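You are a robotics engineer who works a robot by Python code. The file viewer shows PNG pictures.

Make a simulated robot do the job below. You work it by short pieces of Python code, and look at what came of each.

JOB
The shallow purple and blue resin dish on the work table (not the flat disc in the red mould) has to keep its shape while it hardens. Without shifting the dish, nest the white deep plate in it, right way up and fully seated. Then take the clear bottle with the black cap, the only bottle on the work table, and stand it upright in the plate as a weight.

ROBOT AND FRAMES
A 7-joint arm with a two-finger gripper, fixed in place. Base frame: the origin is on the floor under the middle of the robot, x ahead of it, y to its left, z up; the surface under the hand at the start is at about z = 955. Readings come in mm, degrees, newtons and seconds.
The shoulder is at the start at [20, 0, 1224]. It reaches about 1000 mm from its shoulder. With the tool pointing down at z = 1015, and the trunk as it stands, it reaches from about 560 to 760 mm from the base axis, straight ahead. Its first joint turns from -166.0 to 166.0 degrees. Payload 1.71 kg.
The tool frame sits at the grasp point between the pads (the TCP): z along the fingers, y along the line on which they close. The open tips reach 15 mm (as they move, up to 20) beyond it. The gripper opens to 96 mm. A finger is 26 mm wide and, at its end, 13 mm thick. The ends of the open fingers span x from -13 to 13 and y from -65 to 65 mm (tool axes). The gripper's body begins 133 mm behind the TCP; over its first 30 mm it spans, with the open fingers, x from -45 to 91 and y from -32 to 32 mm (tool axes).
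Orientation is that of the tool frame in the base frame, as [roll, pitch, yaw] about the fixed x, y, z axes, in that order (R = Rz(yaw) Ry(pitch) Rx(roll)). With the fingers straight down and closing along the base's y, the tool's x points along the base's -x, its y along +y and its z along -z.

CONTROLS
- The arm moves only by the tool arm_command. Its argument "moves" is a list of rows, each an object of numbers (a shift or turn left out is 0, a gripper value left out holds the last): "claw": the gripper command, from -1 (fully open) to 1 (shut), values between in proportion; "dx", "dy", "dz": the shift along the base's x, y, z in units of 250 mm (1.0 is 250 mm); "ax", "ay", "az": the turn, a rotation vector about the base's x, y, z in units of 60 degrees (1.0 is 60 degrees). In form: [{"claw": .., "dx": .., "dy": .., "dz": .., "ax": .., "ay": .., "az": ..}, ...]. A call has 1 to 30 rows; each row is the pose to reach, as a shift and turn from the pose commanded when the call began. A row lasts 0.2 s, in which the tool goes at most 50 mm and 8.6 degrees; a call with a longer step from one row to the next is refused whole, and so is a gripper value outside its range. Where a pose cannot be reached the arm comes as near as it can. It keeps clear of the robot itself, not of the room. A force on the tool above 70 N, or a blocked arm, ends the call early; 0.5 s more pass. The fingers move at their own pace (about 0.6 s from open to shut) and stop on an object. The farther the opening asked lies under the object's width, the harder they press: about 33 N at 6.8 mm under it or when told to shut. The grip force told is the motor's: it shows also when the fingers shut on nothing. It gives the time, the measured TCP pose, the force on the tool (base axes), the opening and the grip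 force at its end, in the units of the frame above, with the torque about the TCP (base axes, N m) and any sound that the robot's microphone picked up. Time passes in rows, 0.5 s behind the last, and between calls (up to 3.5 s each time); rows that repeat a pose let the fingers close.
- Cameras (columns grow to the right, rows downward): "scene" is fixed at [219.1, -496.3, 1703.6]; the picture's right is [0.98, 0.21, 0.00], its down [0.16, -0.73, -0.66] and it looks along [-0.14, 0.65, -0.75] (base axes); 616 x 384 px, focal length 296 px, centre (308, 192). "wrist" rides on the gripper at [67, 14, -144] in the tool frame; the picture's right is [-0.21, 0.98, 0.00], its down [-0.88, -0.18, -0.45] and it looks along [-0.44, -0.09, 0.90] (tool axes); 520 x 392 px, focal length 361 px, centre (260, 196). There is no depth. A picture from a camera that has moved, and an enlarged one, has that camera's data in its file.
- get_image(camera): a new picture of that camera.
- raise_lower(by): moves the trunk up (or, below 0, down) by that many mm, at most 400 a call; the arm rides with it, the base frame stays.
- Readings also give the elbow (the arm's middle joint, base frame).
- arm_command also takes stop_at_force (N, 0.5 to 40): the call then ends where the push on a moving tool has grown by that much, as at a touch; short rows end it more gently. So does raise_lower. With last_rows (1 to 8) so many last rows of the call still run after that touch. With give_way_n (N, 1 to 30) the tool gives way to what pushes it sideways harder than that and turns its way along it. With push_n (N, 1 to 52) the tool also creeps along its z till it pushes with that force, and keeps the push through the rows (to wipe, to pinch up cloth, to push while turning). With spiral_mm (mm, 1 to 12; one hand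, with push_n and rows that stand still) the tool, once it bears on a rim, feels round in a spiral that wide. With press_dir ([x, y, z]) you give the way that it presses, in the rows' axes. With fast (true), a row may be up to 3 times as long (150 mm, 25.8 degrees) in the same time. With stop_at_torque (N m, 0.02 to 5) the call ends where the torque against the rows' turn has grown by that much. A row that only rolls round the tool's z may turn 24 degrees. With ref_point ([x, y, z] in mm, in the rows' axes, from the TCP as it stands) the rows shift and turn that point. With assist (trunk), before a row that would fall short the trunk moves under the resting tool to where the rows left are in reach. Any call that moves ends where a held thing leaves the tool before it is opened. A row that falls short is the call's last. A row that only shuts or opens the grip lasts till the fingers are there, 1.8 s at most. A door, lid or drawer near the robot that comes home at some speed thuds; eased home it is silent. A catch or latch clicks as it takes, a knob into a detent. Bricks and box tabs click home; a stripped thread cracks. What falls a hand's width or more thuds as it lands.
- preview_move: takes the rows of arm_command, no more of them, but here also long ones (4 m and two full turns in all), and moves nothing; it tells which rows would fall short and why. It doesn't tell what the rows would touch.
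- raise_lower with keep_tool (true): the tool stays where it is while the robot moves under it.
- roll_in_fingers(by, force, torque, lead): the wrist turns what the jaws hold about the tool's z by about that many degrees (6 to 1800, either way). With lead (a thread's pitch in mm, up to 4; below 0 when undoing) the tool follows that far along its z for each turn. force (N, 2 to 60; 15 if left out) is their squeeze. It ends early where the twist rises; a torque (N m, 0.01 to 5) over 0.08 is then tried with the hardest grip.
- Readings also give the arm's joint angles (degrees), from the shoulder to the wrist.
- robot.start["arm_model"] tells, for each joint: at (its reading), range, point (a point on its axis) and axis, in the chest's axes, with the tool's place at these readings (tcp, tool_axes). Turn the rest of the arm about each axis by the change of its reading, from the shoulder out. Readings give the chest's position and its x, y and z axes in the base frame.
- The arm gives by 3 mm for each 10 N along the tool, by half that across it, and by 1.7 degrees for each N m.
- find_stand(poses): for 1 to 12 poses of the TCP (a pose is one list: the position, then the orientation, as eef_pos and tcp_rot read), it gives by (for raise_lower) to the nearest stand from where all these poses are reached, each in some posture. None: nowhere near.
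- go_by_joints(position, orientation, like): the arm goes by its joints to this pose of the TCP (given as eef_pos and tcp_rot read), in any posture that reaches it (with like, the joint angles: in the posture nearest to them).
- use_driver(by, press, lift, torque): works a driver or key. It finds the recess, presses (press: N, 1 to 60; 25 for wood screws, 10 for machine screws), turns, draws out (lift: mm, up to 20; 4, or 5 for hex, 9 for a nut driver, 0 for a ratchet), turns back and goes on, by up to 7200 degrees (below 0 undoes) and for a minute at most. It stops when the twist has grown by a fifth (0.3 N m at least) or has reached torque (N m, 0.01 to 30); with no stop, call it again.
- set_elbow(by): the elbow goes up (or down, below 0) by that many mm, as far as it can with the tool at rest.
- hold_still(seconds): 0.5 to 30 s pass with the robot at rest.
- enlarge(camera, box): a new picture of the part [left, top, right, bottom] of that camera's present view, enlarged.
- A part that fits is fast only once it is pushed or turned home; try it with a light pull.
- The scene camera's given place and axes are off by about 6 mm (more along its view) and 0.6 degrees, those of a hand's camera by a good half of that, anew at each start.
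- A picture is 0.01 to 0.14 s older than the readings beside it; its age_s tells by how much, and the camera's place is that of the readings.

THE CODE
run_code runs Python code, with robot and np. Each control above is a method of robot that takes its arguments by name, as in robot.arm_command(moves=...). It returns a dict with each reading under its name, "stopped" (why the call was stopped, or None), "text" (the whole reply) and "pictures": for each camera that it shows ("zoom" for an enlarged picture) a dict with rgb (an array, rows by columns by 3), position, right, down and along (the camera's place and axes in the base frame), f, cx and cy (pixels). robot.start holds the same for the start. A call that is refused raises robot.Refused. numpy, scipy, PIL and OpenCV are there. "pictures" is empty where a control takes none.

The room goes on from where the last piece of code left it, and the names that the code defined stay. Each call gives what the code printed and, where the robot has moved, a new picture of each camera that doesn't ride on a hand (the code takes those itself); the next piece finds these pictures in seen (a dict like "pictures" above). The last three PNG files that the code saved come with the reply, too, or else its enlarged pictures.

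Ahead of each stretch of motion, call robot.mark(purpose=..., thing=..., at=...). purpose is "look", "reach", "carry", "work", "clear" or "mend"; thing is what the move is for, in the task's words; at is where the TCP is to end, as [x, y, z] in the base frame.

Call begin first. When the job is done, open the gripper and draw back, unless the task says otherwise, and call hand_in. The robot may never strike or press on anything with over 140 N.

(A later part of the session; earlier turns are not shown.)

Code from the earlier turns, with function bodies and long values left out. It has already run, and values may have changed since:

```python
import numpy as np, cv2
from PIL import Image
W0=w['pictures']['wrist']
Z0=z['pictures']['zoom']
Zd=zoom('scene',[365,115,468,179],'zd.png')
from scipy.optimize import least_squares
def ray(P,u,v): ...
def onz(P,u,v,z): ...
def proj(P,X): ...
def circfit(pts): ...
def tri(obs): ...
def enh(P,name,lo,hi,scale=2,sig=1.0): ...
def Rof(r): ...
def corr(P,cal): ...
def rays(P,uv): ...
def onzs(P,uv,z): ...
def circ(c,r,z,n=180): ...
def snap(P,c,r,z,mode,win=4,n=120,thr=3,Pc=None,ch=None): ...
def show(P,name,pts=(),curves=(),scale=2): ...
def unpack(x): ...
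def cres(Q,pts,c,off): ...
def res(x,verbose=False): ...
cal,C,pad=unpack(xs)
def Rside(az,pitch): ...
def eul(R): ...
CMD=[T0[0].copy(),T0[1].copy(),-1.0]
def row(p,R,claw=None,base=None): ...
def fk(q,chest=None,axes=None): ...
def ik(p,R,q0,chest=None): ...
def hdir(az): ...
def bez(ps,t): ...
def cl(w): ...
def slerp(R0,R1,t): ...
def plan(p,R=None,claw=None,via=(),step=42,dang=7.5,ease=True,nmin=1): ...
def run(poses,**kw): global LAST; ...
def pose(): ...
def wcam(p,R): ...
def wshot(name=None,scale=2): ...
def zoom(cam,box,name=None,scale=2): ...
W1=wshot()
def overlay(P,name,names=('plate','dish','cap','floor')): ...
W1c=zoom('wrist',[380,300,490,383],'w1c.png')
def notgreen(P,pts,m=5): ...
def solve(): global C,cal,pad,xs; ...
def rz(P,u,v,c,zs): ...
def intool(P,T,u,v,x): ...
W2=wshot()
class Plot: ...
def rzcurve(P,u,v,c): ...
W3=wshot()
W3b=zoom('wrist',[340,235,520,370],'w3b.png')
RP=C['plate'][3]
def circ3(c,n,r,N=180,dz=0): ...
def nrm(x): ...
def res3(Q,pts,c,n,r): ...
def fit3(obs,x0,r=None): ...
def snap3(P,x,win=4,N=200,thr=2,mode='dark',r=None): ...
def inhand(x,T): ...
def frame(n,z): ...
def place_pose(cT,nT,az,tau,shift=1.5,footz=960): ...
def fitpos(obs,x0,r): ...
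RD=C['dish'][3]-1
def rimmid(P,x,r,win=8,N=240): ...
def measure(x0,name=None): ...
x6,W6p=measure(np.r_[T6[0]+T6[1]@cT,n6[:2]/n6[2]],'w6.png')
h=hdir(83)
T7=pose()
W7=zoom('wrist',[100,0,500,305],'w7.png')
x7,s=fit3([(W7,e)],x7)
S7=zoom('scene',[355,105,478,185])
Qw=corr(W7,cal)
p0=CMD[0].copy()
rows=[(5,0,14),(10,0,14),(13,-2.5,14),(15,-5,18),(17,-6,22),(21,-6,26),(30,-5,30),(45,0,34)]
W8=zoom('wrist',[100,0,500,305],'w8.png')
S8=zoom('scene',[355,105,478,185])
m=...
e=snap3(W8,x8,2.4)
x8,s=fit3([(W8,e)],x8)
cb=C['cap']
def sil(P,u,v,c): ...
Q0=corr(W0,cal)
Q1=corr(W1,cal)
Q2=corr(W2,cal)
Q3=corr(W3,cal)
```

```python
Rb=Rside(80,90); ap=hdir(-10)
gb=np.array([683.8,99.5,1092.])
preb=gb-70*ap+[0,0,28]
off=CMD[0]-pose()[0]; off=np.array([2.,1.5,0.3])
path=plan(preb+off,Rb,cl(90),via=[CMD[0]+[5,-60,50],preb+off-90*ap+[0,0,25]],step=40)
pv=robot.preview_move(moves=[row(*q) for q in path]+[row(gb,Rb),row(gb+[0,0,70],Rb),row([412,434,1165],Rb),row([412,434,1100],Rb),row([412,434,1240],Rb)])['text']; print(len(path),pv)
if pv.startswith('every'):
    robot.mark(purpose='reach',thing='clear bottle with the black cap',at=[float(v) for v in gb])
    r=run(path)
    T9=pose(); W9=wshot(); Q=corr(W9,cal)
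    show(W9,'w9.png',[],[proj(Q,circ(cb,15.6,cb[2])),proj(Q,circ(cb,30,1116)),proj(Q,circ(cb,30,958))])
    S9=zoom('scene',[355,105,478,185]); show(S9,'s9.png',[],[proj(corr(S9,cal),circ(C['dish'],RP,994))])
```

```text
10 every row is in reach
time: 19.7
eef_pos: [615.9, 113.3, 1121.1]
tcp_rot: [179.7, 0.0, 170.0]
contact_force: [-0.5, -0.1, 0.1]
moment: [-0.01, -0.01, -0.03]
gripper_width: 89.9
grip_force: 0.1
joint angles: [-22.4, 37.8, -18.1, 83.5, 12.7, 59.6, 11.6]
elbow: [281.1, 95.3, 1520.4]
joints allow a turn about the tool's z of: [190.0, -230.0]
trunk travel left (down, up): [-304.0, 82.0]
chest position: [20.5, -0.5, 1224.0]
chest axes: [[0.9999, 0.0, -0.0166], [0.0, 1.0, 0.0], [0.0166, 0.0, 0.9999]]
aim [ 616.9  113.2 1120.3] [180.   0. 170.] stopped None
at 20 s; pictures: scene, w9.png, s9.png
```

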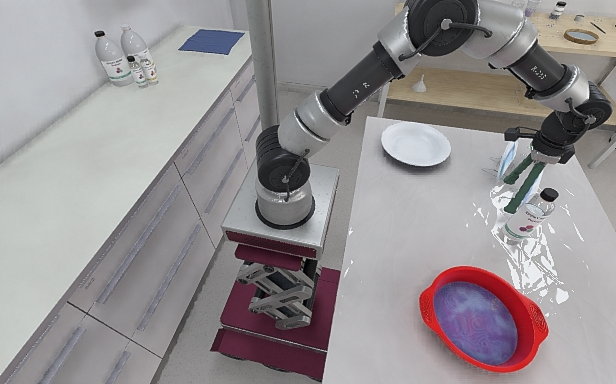

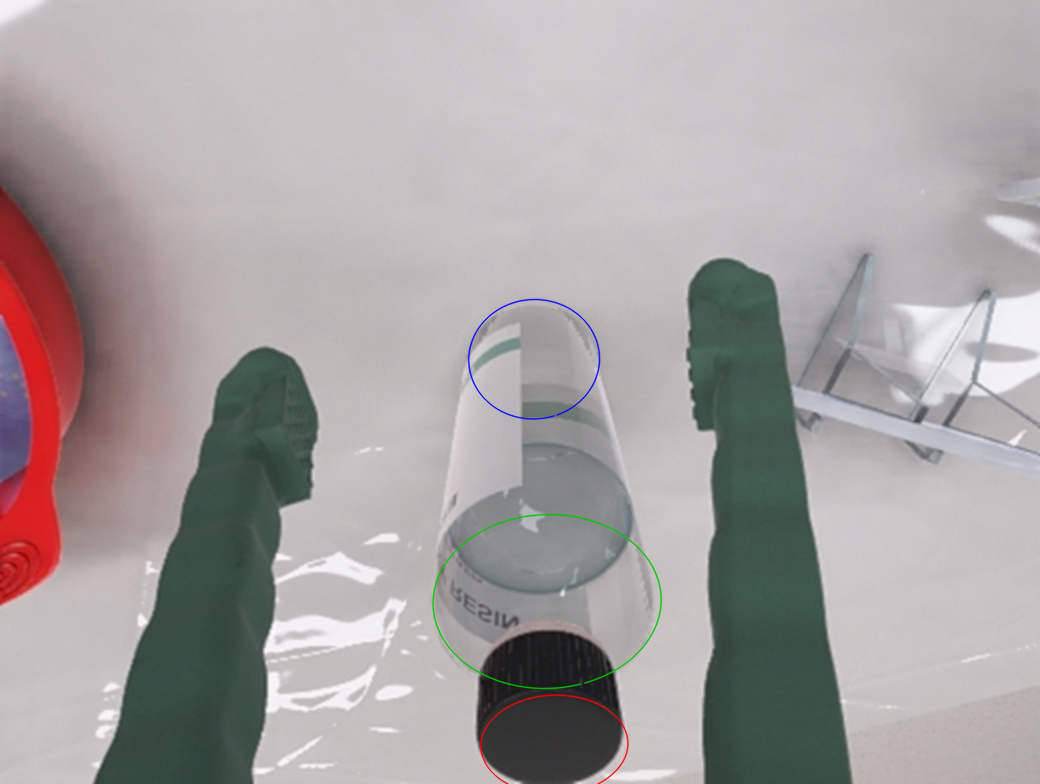

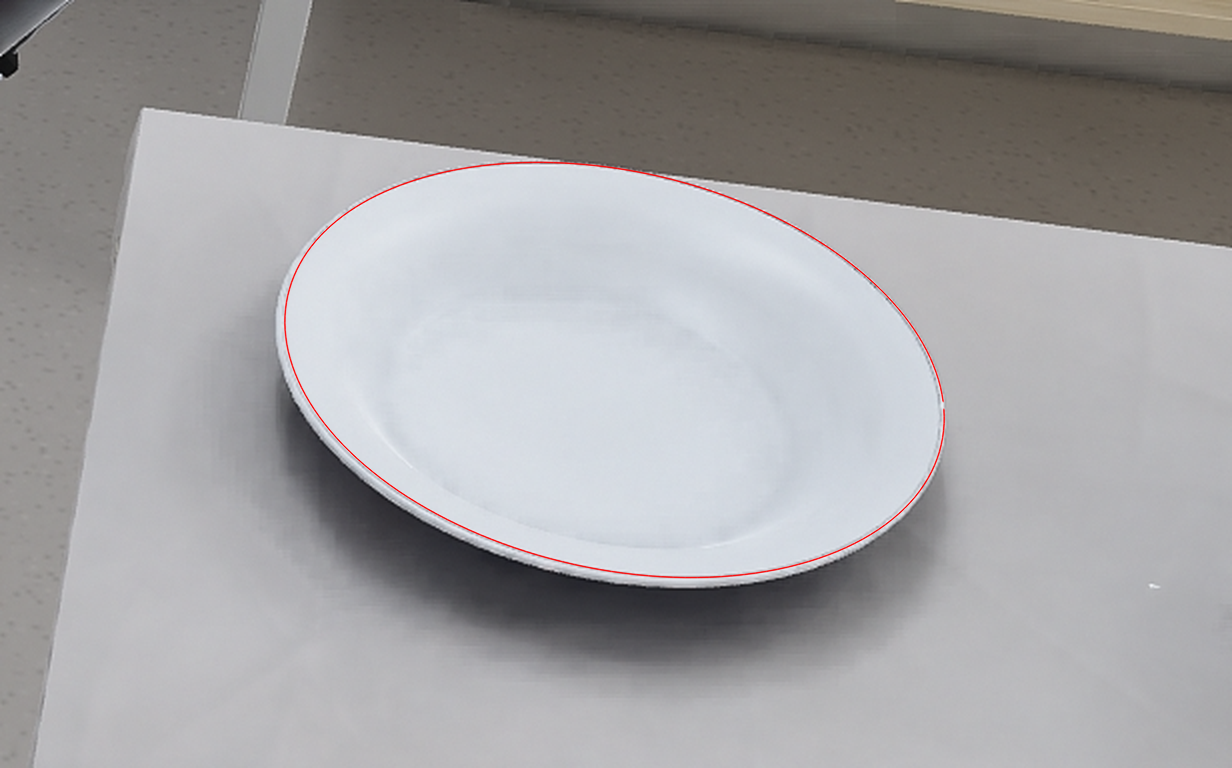

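```python
bc=onz(corr(W9,cal),550/2,738/2,cb[2]); print(bc)
gb=np.r_[bc[:2],1092.]
off=CMD[0]-pose()[0]
robot.mark(purpose='reach',thing='clear bottle with the black cap',at=[float(v) for v in gb])
r=run(plan(gb+off,via=[gb+off-25*ap+[0,0,4]],step=28))
if not r['stopped'] and np.linalg.norm(pose()[0]-gb)<3:
    r=run([(CMD[0].copy(),CMD[1],cl(w)) for w in (68,48)])
T10=pose(); W10=wshot('w10.png'); S10=zoom('scene',[470,150,616,255],'s10.png')
```

```text
[ 680.77  100.01 1157.43]
time: 21.0
eef_pos: [679.3, 99.4, 1089.9]
tcp_rot: [179.9, -0.2, 170.0]
contact_force: [-0.1, 0.9, -1.0]
moment: [-0.02, 0.01, 0.02]
gripper_width: 89.9
grip_force: 0.0
joint angles: [-17.5, 48.6, -16.7, 67.7, 13.9, 64.7, 10.4]
elbow: [334.9, 85.0, 1462.8]
joints allow a turn about the tool's z of: [180.0, -210.0]
trunk travel left (down, up): [-304.0, 82.0]
chest position: [20.3, -0.5, 1224.0]
chest axes: [[0.9999, 0.0, -0.0165], [0.0, 1.0, -0.0001], [0.0165, 0.0001, 0.9999]]
aim [ 681.7   99.9 1091.2] [180.   0. 170.] stopped None
time: 22.3
eef_pos: [679.5, 99.4, 1090.1]
tcp_rot: [-179.9, -0.3, 170.0]
contact_force: [0.1, 0.2, -0.7]
mean force: [0.25, -0.53, 0.06]
moment: [0.05, -0.06, 0.0]
gripper_width: 68.0
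grip_force: 30.0
joint angles: [-17.5, 48.7, -16.8, 67.4, 13.7, 65.1, 10.5]
elbow: [333.7, 88.1, 1463.1]
joints allow a turn about the tool's z of: [180.0, -210.0]
trunk travel left (down, up): [-304.0, 82.0]
chest position: [20.7, -0.5, 1224.0]
chest axes: [[0.9999, 0.0, -0.0168], [0.0, 1.0, 0.0], [0.0168, 0.0, 0.9999]]
aim [ 681.7   99.9 1091.2] [180.   0. 170.] stopped None
at 22 s; pictures: scene, w10.png, s10.png
```

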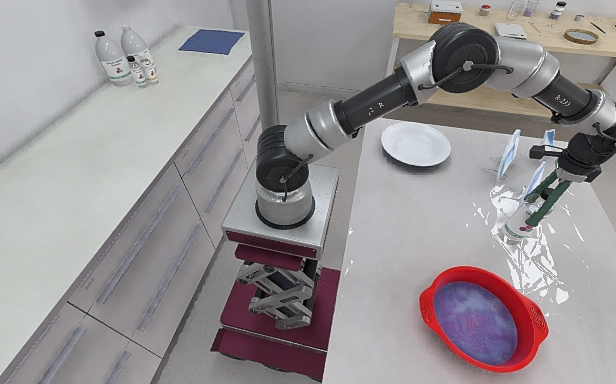

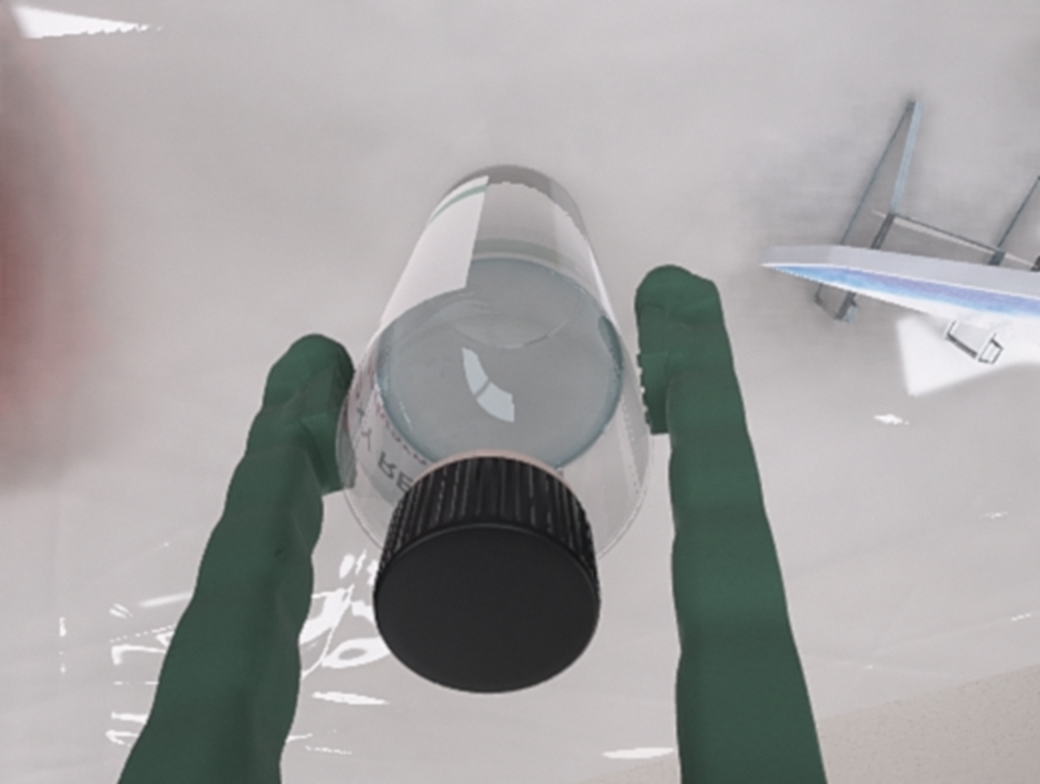

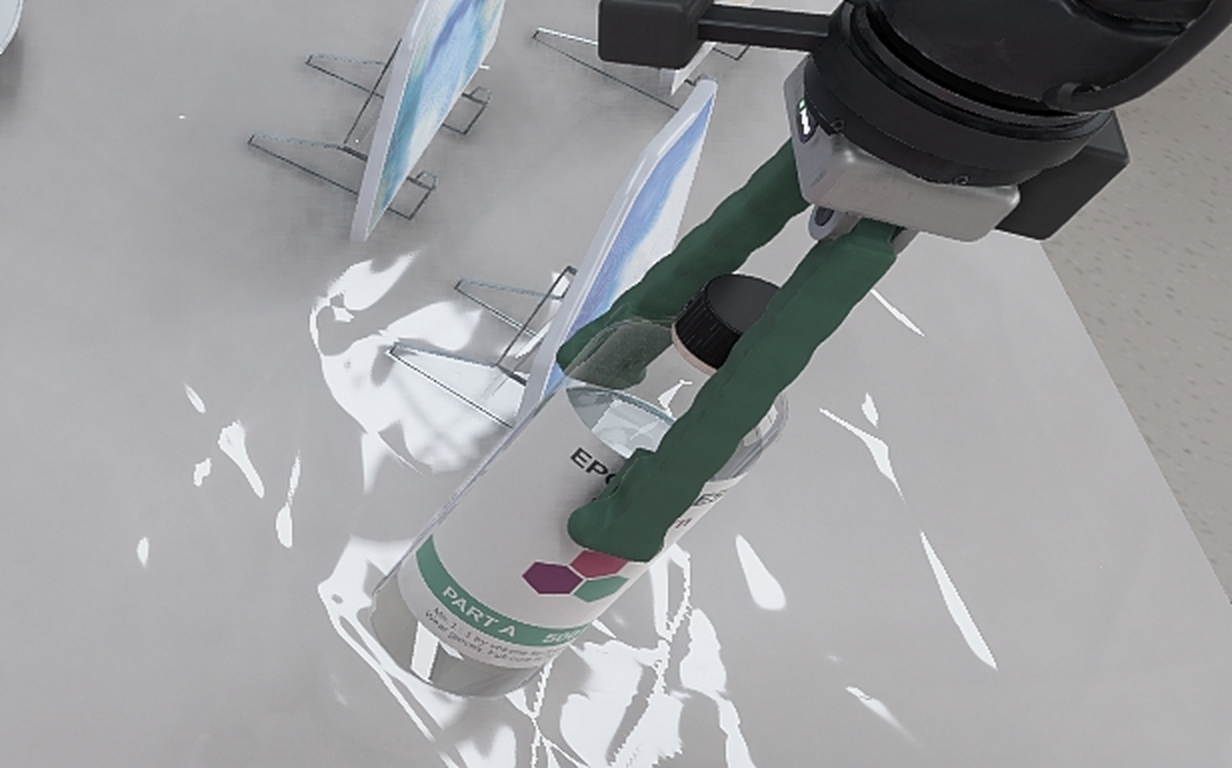

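```python
bc=onz(corr(W10,cal),487/2,607/2,cb[2]); print(bc-T10[0])
tb=np.array([411.,433.,1100.5])
off=CMD[0]-pose()[0]
hb=tb+[0,0,12]
path=plan(hb+off,via=[CMD[0]+[0,0,120],hb+off+[0,0,100]],step=36)
print([(round(float(np.linalg.norm(q[0][:2]-tb[:2]))),round(q[0][2]-137)) for q in path])
pv=robot.preview_move(moves=[row(*q) for q in path])['text']; print(pv)
if pv.startswith('every'):
    robot.mark(purpose='carry',thing='clear bottle with the black cap',at=[float(v) for v in tb])
    r=run(path)
    T11=pose(); W11=wshot(); Q=corr(W11,cal); show(W11,'w11.png',[],[proj(Q,circ([412.5,433],RP,994))]); S11=zoom('scene',[345,70,505,175],'s11.png')
```

```text
[ 2.    1.55 67.33]
[(428, 966), (415, 989), (388, 1010), (357, 1025), (323, 1034), (289, 1041), (255, 1045), (220, 1048), (186, 1048), (151, 1046), (116, 1043), (82, 1036), (49, 1026), (19, 1009), (4, 988), (2, 977)]
every row is in reach
time: 25.9
eef_pos: [410.7, 434.1, 1112.7]
tcp_rot: [-179.8, -0.4, 170.0]
contact_force: [0.1, -0.4, -3.0]
moment: [0.04, 0.01, 0.03]
gripper_width: 68.0
grip_force: 30.2
joint angles: [-59.7, 36.4, -15.6, 87.6, 10.3, 57.1, 51.5]
elbow: [168.0, 229.0, 1526.7]
joints allow a turn about the tool's z of: [150.0, -270.0]
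trunk travel left (down, up): [-304.0, 82.0]
chest position: [20.5, -0.4, 1223.5]
chest axes: [[0.9999, 0.0, -0.0167], [0.0, 1.0, -0.0002], [0.0167, 0.0002, 0.9999]]
aim [ 413.2  433.5 1113.6] [180.   0. 170.] stopped None
at 26 s; pictures: scene, w11.png, s11.png
```

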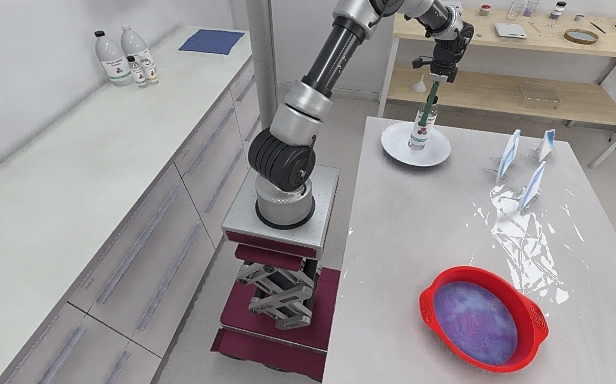

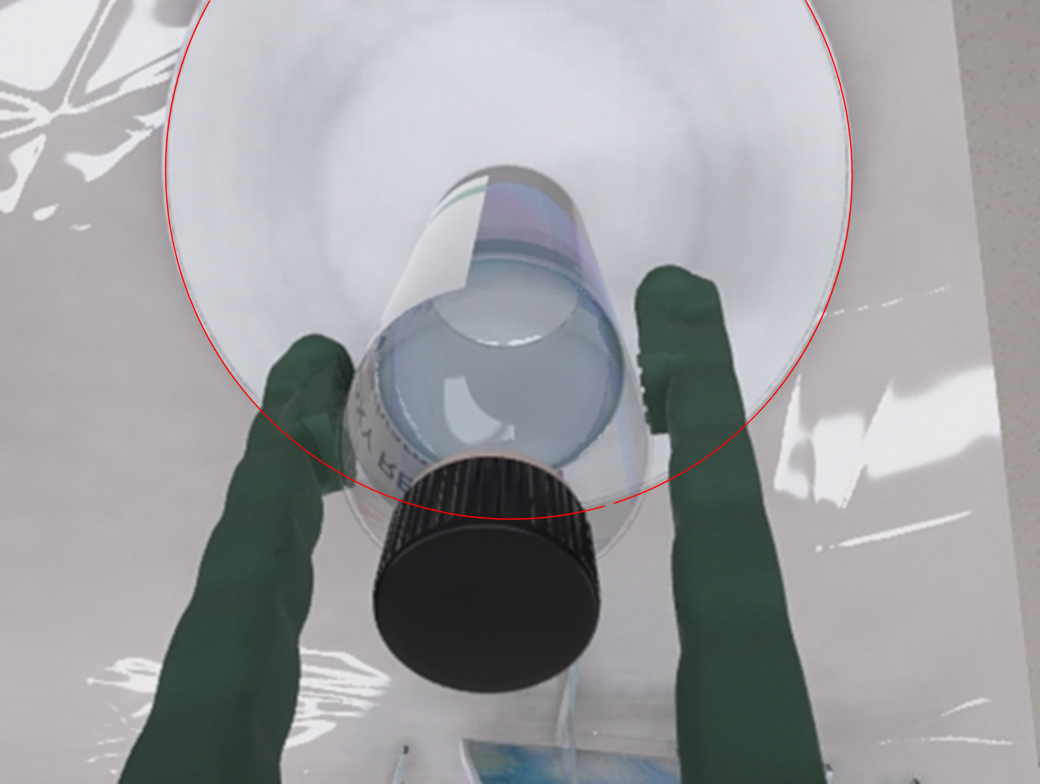

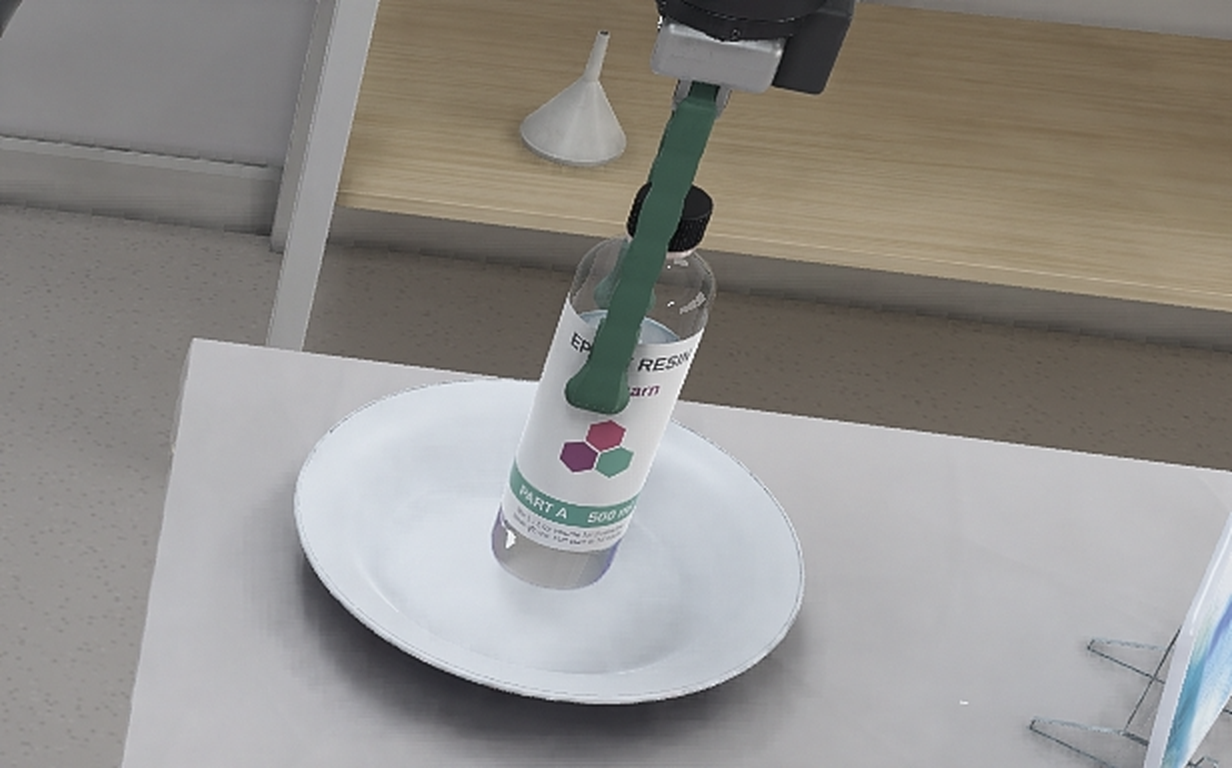

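```python
p0=CMD[0].copy()
robot.mark(purpose='carry',thing='clear bottle with the black cap',at=[409.5,432.5,1100.])
rows=[(p0+[-1,-1,-4],CMD[1],CMD[2])]+[(p0+[-1.5,-1.5,-z],CMD[1],CMD[2]) for z in (7,9,10.5,12,13.5,15,16.5,18)]
r=run(rows,stop_at_force=3)
T12=pose(); W12=wshot('w12.png'); S12=zoom('scene',[345,70,505,175],'s12.png')
```

```text
time: 28.4
eef_pos: [409.4, 430.8, 1098.2]
tcp_rot: [180.0, -0.1, 170.0]
contact_force: [-1.1, -0.4, -3.4]
moment: [-0.04, -0.02, 0.02]
gripper_width: 68.0
grip_force: 30.5
joint angles: [-59.7, 36.9, -15.4, 89.4, 10.4, 54.4, 51.3]
elbow: [164.2, 229.7, 1522.6]
joints allow a turn about the tool's z of: [150.0, -270.0]
trunk travel left (down, up): [-304.0, 82.0]
chest position: [20.5, -0.4, 1223.5]
chest axes: [[0.9999, 0.0, -0.0167], [0.0, 1.0, -0.0002], [0.0167, 0.0002, 0.9999]]
stopped in row 9: the force on the tool changed by as much as was asked; the commanded pose now lies on the row's line, as far along as the tool got
aim [ 411.7  432.  1095.6] [180.   0. 170.] stopped stopped in row 9: the force on the tool changed by as much as was asked; the commanded pose now lies on the row's line, as far along as the tool got
at 28 s; pictures: scene, w12.png, s12.png
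```

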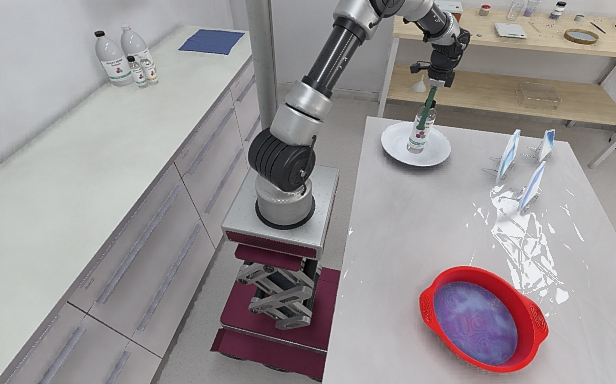

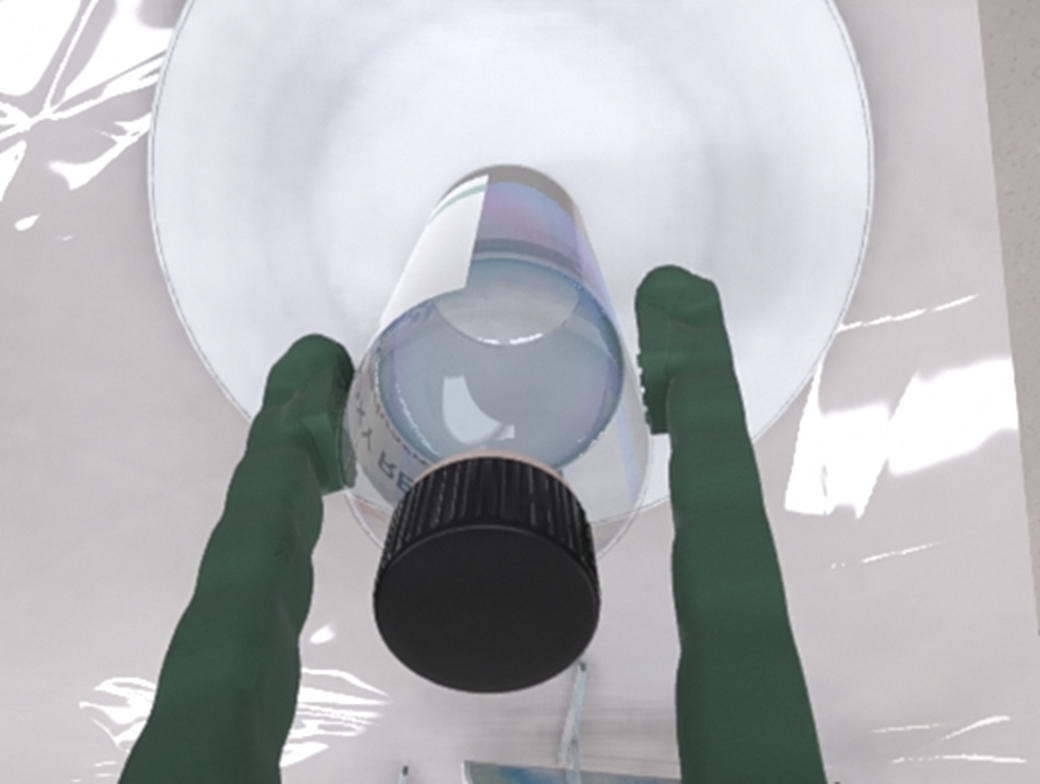

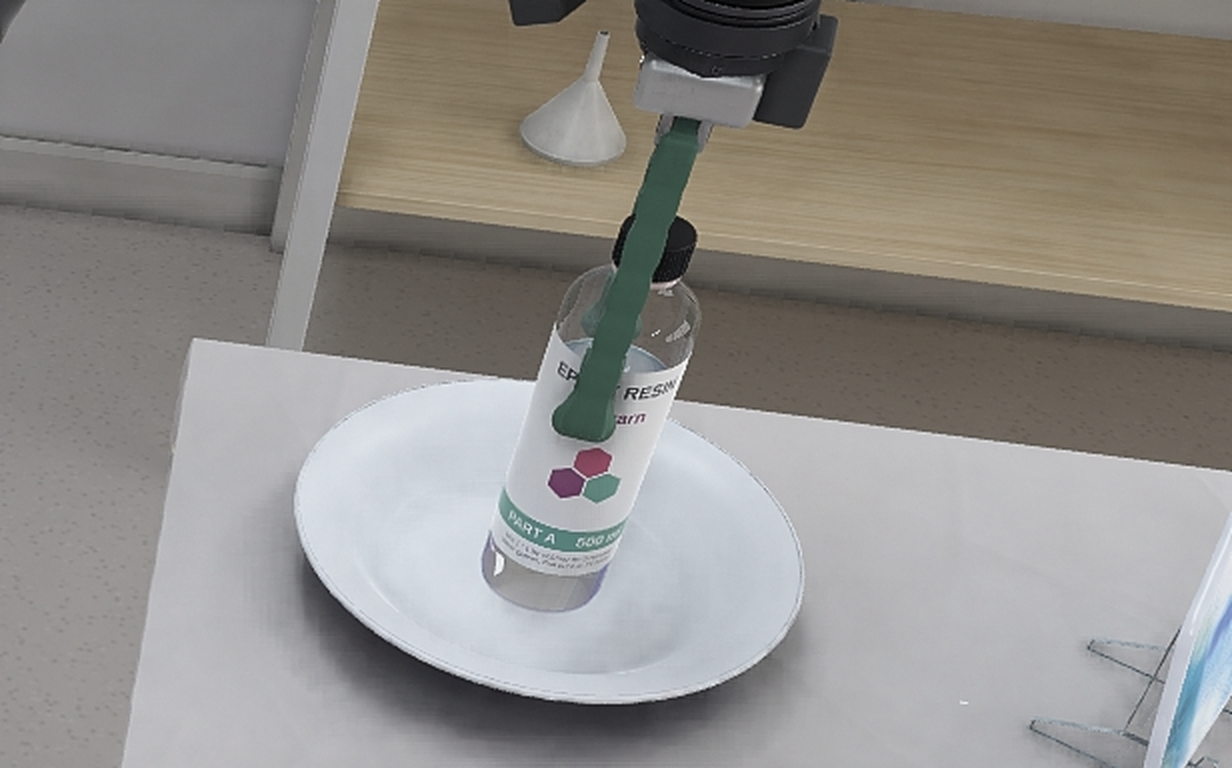

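```python
p0=CMD[0].copy()
robot.mark(purpose='carry',thing='clear bottle with the black cap',at=[409.4,430.8,1097.])
r=run([(p0+[0,0,-1.3],CMD[1],CMD[2])])
if r['contact_force'][2]>-2.0:
    robot.mark(purpose='clear',thing='clear bottle with the black cap',at=[409.4,430.8,1240.])
    r=run([(CMD[0].copy(),CMD[1],-1.0)])
W13=wshot('w13.png'); S13=zoom('scene',[345,70,505,175],'s13.png')
```

```text
time: 28.8
eef_pos: [409.3, 431.1, 1098.1]
tcp_rot: [-179.9, 0.0, 170.0]
contact_force: [0.3, -0.7, 0.9]
moment: [-0.07, 0.04, 0.03]
gripper_width: 68.0
grip_force: 30.4
joint angles: [-59.9, 37.0, -15.4, 89.2, 10.3, 54.5, 51.5]
elbow: [168.2, 232.6, 1525.2]
joints allow a turn about the tool's z of: [150.0, -270.0]
trunk travel left (down, up): [-304.0, 82.0]
chest position: [20.4, -0.7, 1223.5]
chest axes: [[0.9999, 0.0, -0.0166], [0.0, 1.0, 0.0001], [0.0166, -0.0001, 0.9999]]
aim [ 409.4  430.8 1096.9] [180.   -0.1 170. ] stopped None
time: 30.0
eef_pos: [409.2, 430.6, 1098.4]
tcp_rot: [179.9, -0.1, 170.0]
contact_force: [-0.5, -0.5, 0.3]
mean force: [0.26, 0.12, -0.66]
moment: [0.01, 0.0, 0.01]
gripper_width: 95.9
grip_force: 0.0
joint angles: [-59.7, 36.9, -15.3, 89.4, 10.4, 54.5, 51.3]
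elbow: [167.7, 231.1, 1524.1]
joints allow a turn about the tool's z of: [150.0, -270.0]
trunk travel left (down, up): [-304.0, 82.0]
chest position: [20.4, -0.5, 1223.5]
chest axes: [[0.9999, 0.0, -0.0166], [0.0, 1.0, -0.0001], [0.0166, 0.0001, 0.9999]]
aim [ 409.4  430.8 1096.9] [180.   -0.1 170. ] stopped None
at 30 s; pictures: scene, w13.png, s13.png
```

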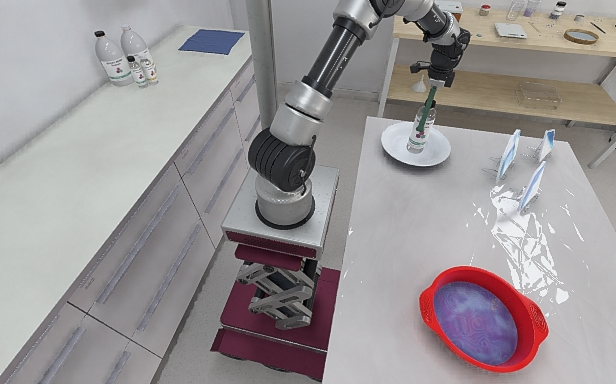

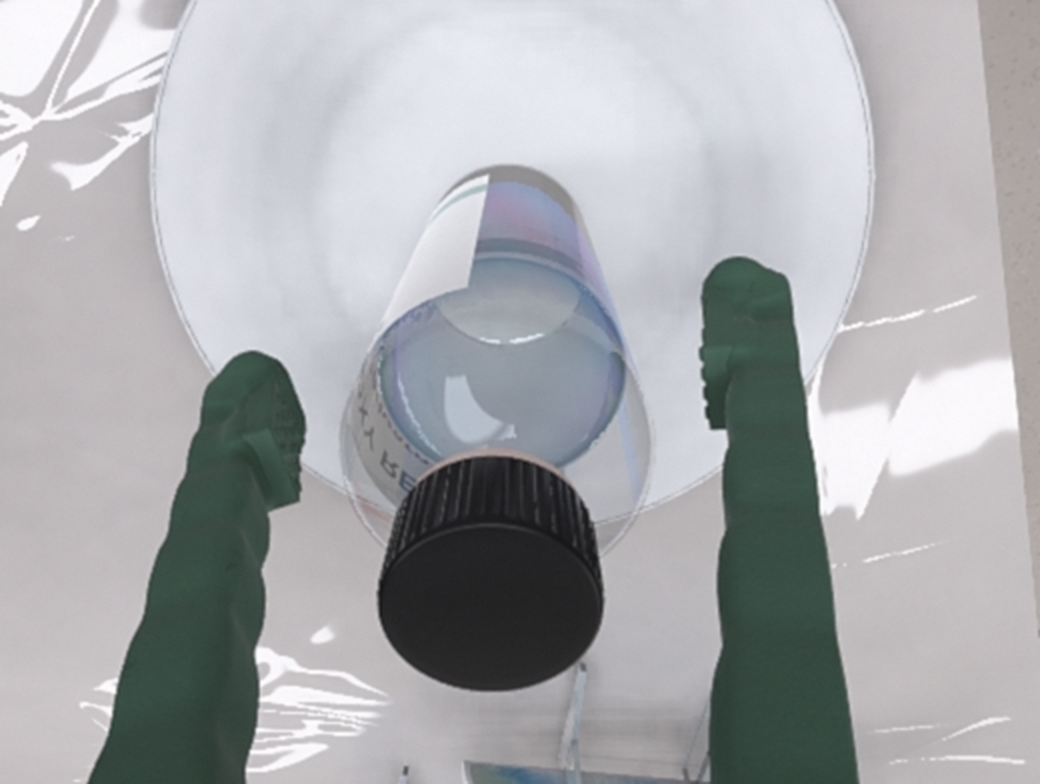

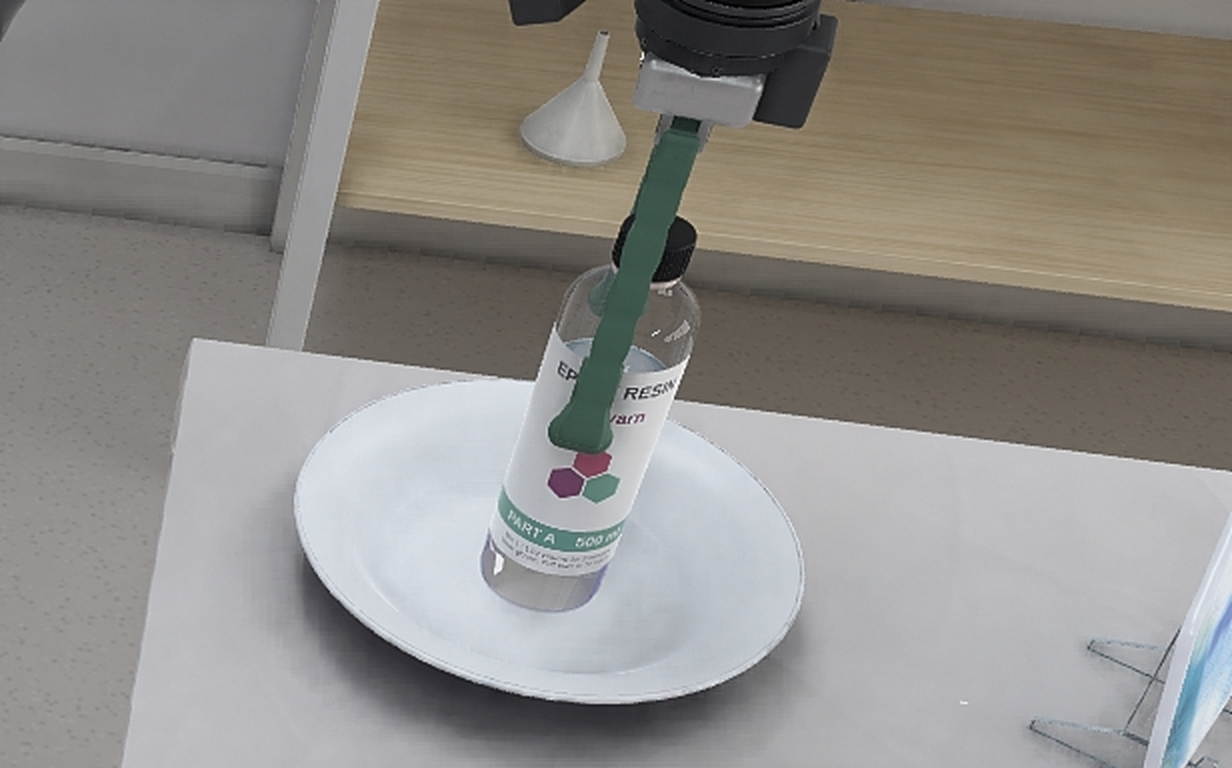

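```python
robot.mark(purpose='clear',thing='clear bottle with the black cap',at=[409.4,430.8,1268.])
path=plan(CMD[0]+[0,0,170],step=42)
pv=robot.preview_move(moves=[row(*q) for q in path])['text']; print(pv)
if pv.startswith('every'): r=run(path)
W14=wshot('w14.png'); S14=zoom('scene',[345,70,505,175],'s14.png')
Sd=zoom('scene',[365,115,468,179])
e=snap3(Sd,np.r_[412,432,994,0,0],2.4); print(fitpos([(Sd,e)],np.r_[412,432,994,0,0],RP), circfit(onzs(corr(Sd,cal),e,994)))
Zend=zoom('scene',[340,100,616,384])
Image.fromarray(np.vstack([np.hstack([Z0['rgb'],Zend['rgb']]),np.hstack([Zd['rgb'],Sd['rgb']])])).save('cmp.png')
```

```text
every row is in reach
time: 32.0
eef_pos: [410.2, 431.3, 1265.6]
tcp_rot: [180.0, -0.1, 170.0]
contact_force: [-0.5, -0.1, -0.6]
moment: [0.0, 0.03, 0.02]
gripper_width: 95.9
grip_force: 0.0
joint angles: [-59.4, 29.2, -15.7, 73.0, 7.1, 78.1, 54.1]
elbow: [147.0, 194.0, 1558.9]
joints allow a turn about the tool's z of: [140.0, -260.0]
trunk travel left (down, up): [-304.0, 82.0]
chest position: [20.4, -0.6, 1223.5]
chest axes: [[0.9999, 0.0, -0.0166], [0.0, 1.0, 0.0], [0.0166, 0.0, 0.9999]]
aim [ 409.4  430.8 1266.9] [180.   -0.1 170. ] stopped None
(array([412.88, 433.83, 993.24,   0.  ,   0.  ]), np.float64(0.20380266845153608), array([0.07, 0.26, 0.21])) (array([412.69, 432.86]), np.float64(122.09679372935106), np.float64(0.2509888453382061))
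at 32 s; pictures: scene, w14.png, s14.png, cmp.png
```

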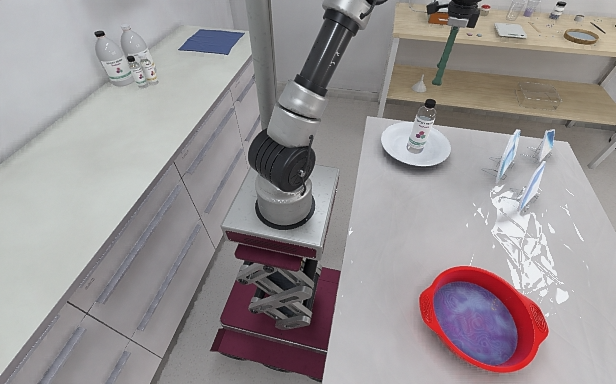

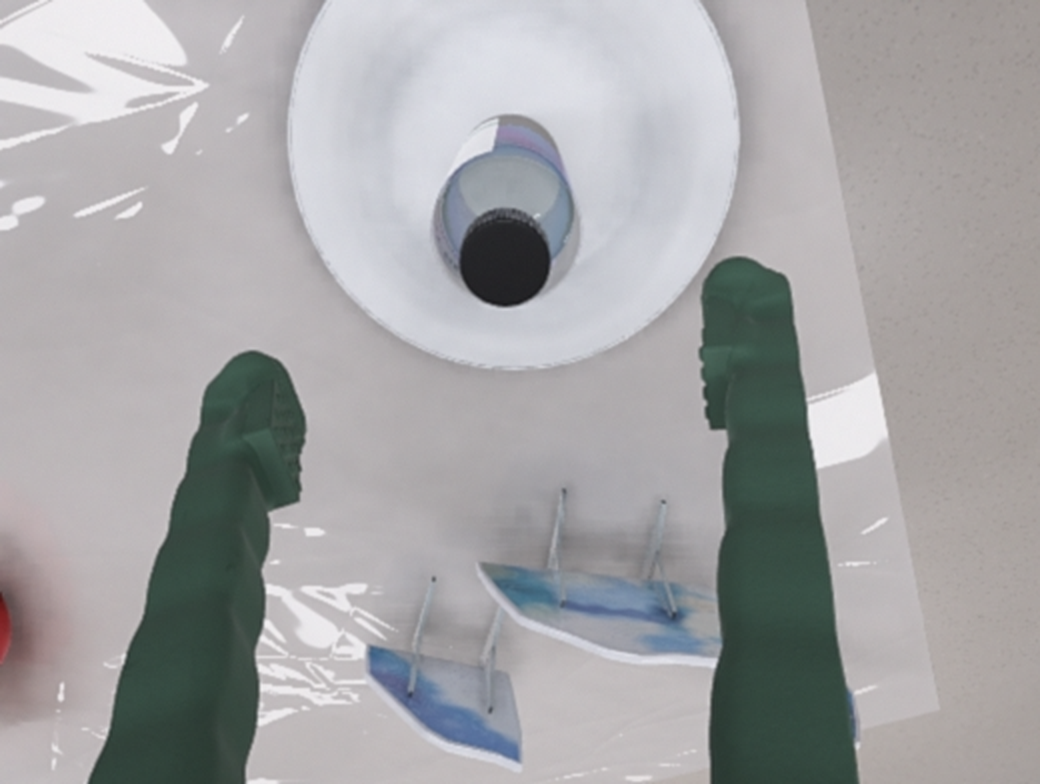

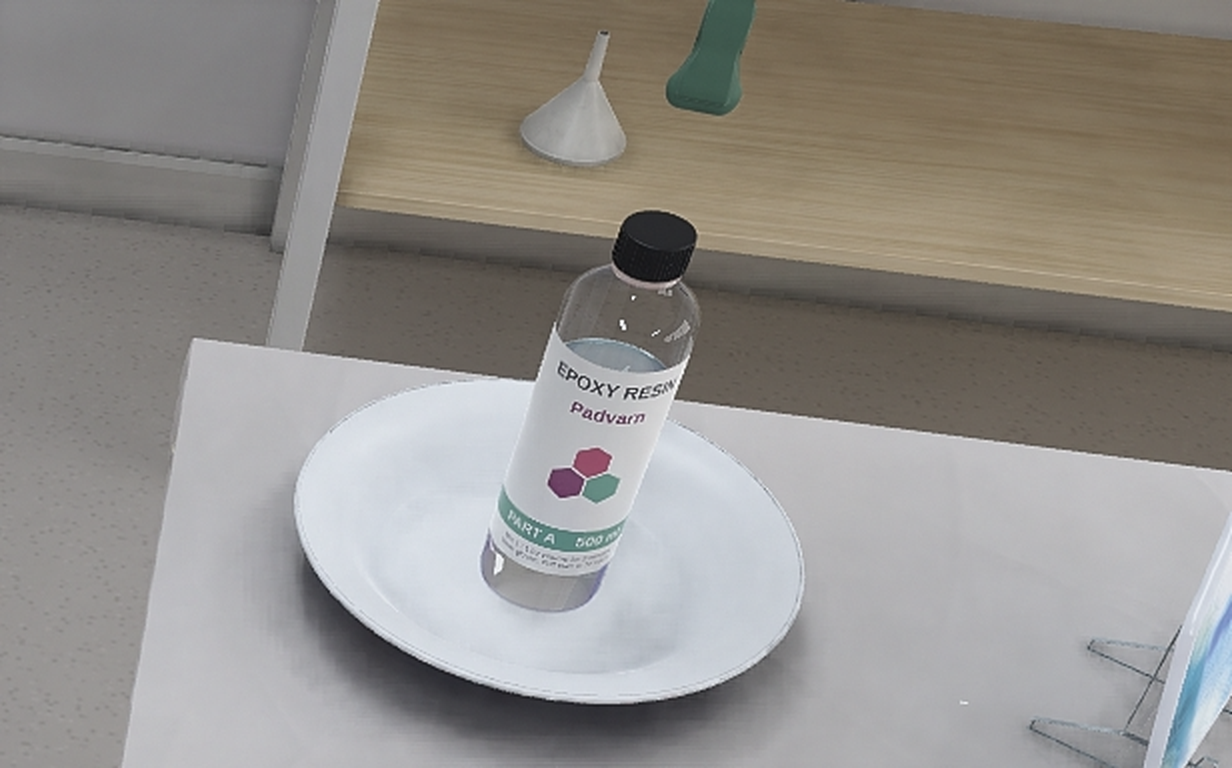

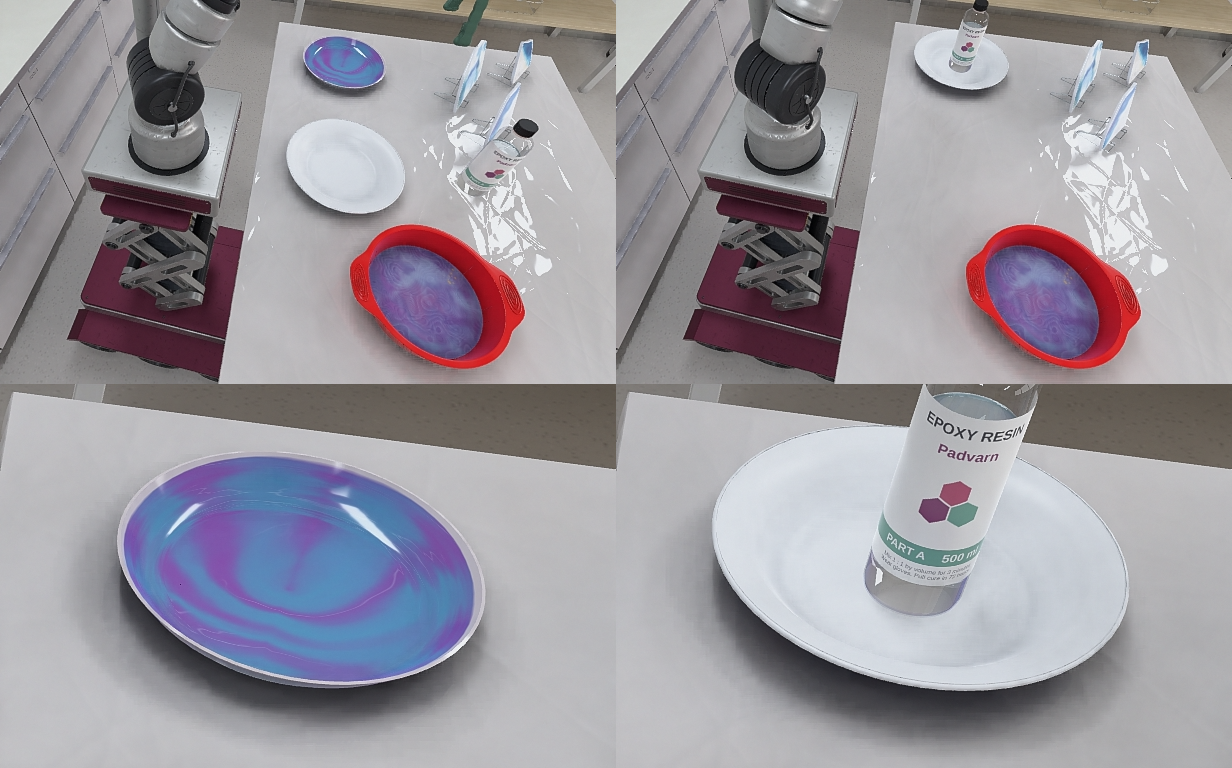

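Request:
hand_in()

```text
Handed in.
```

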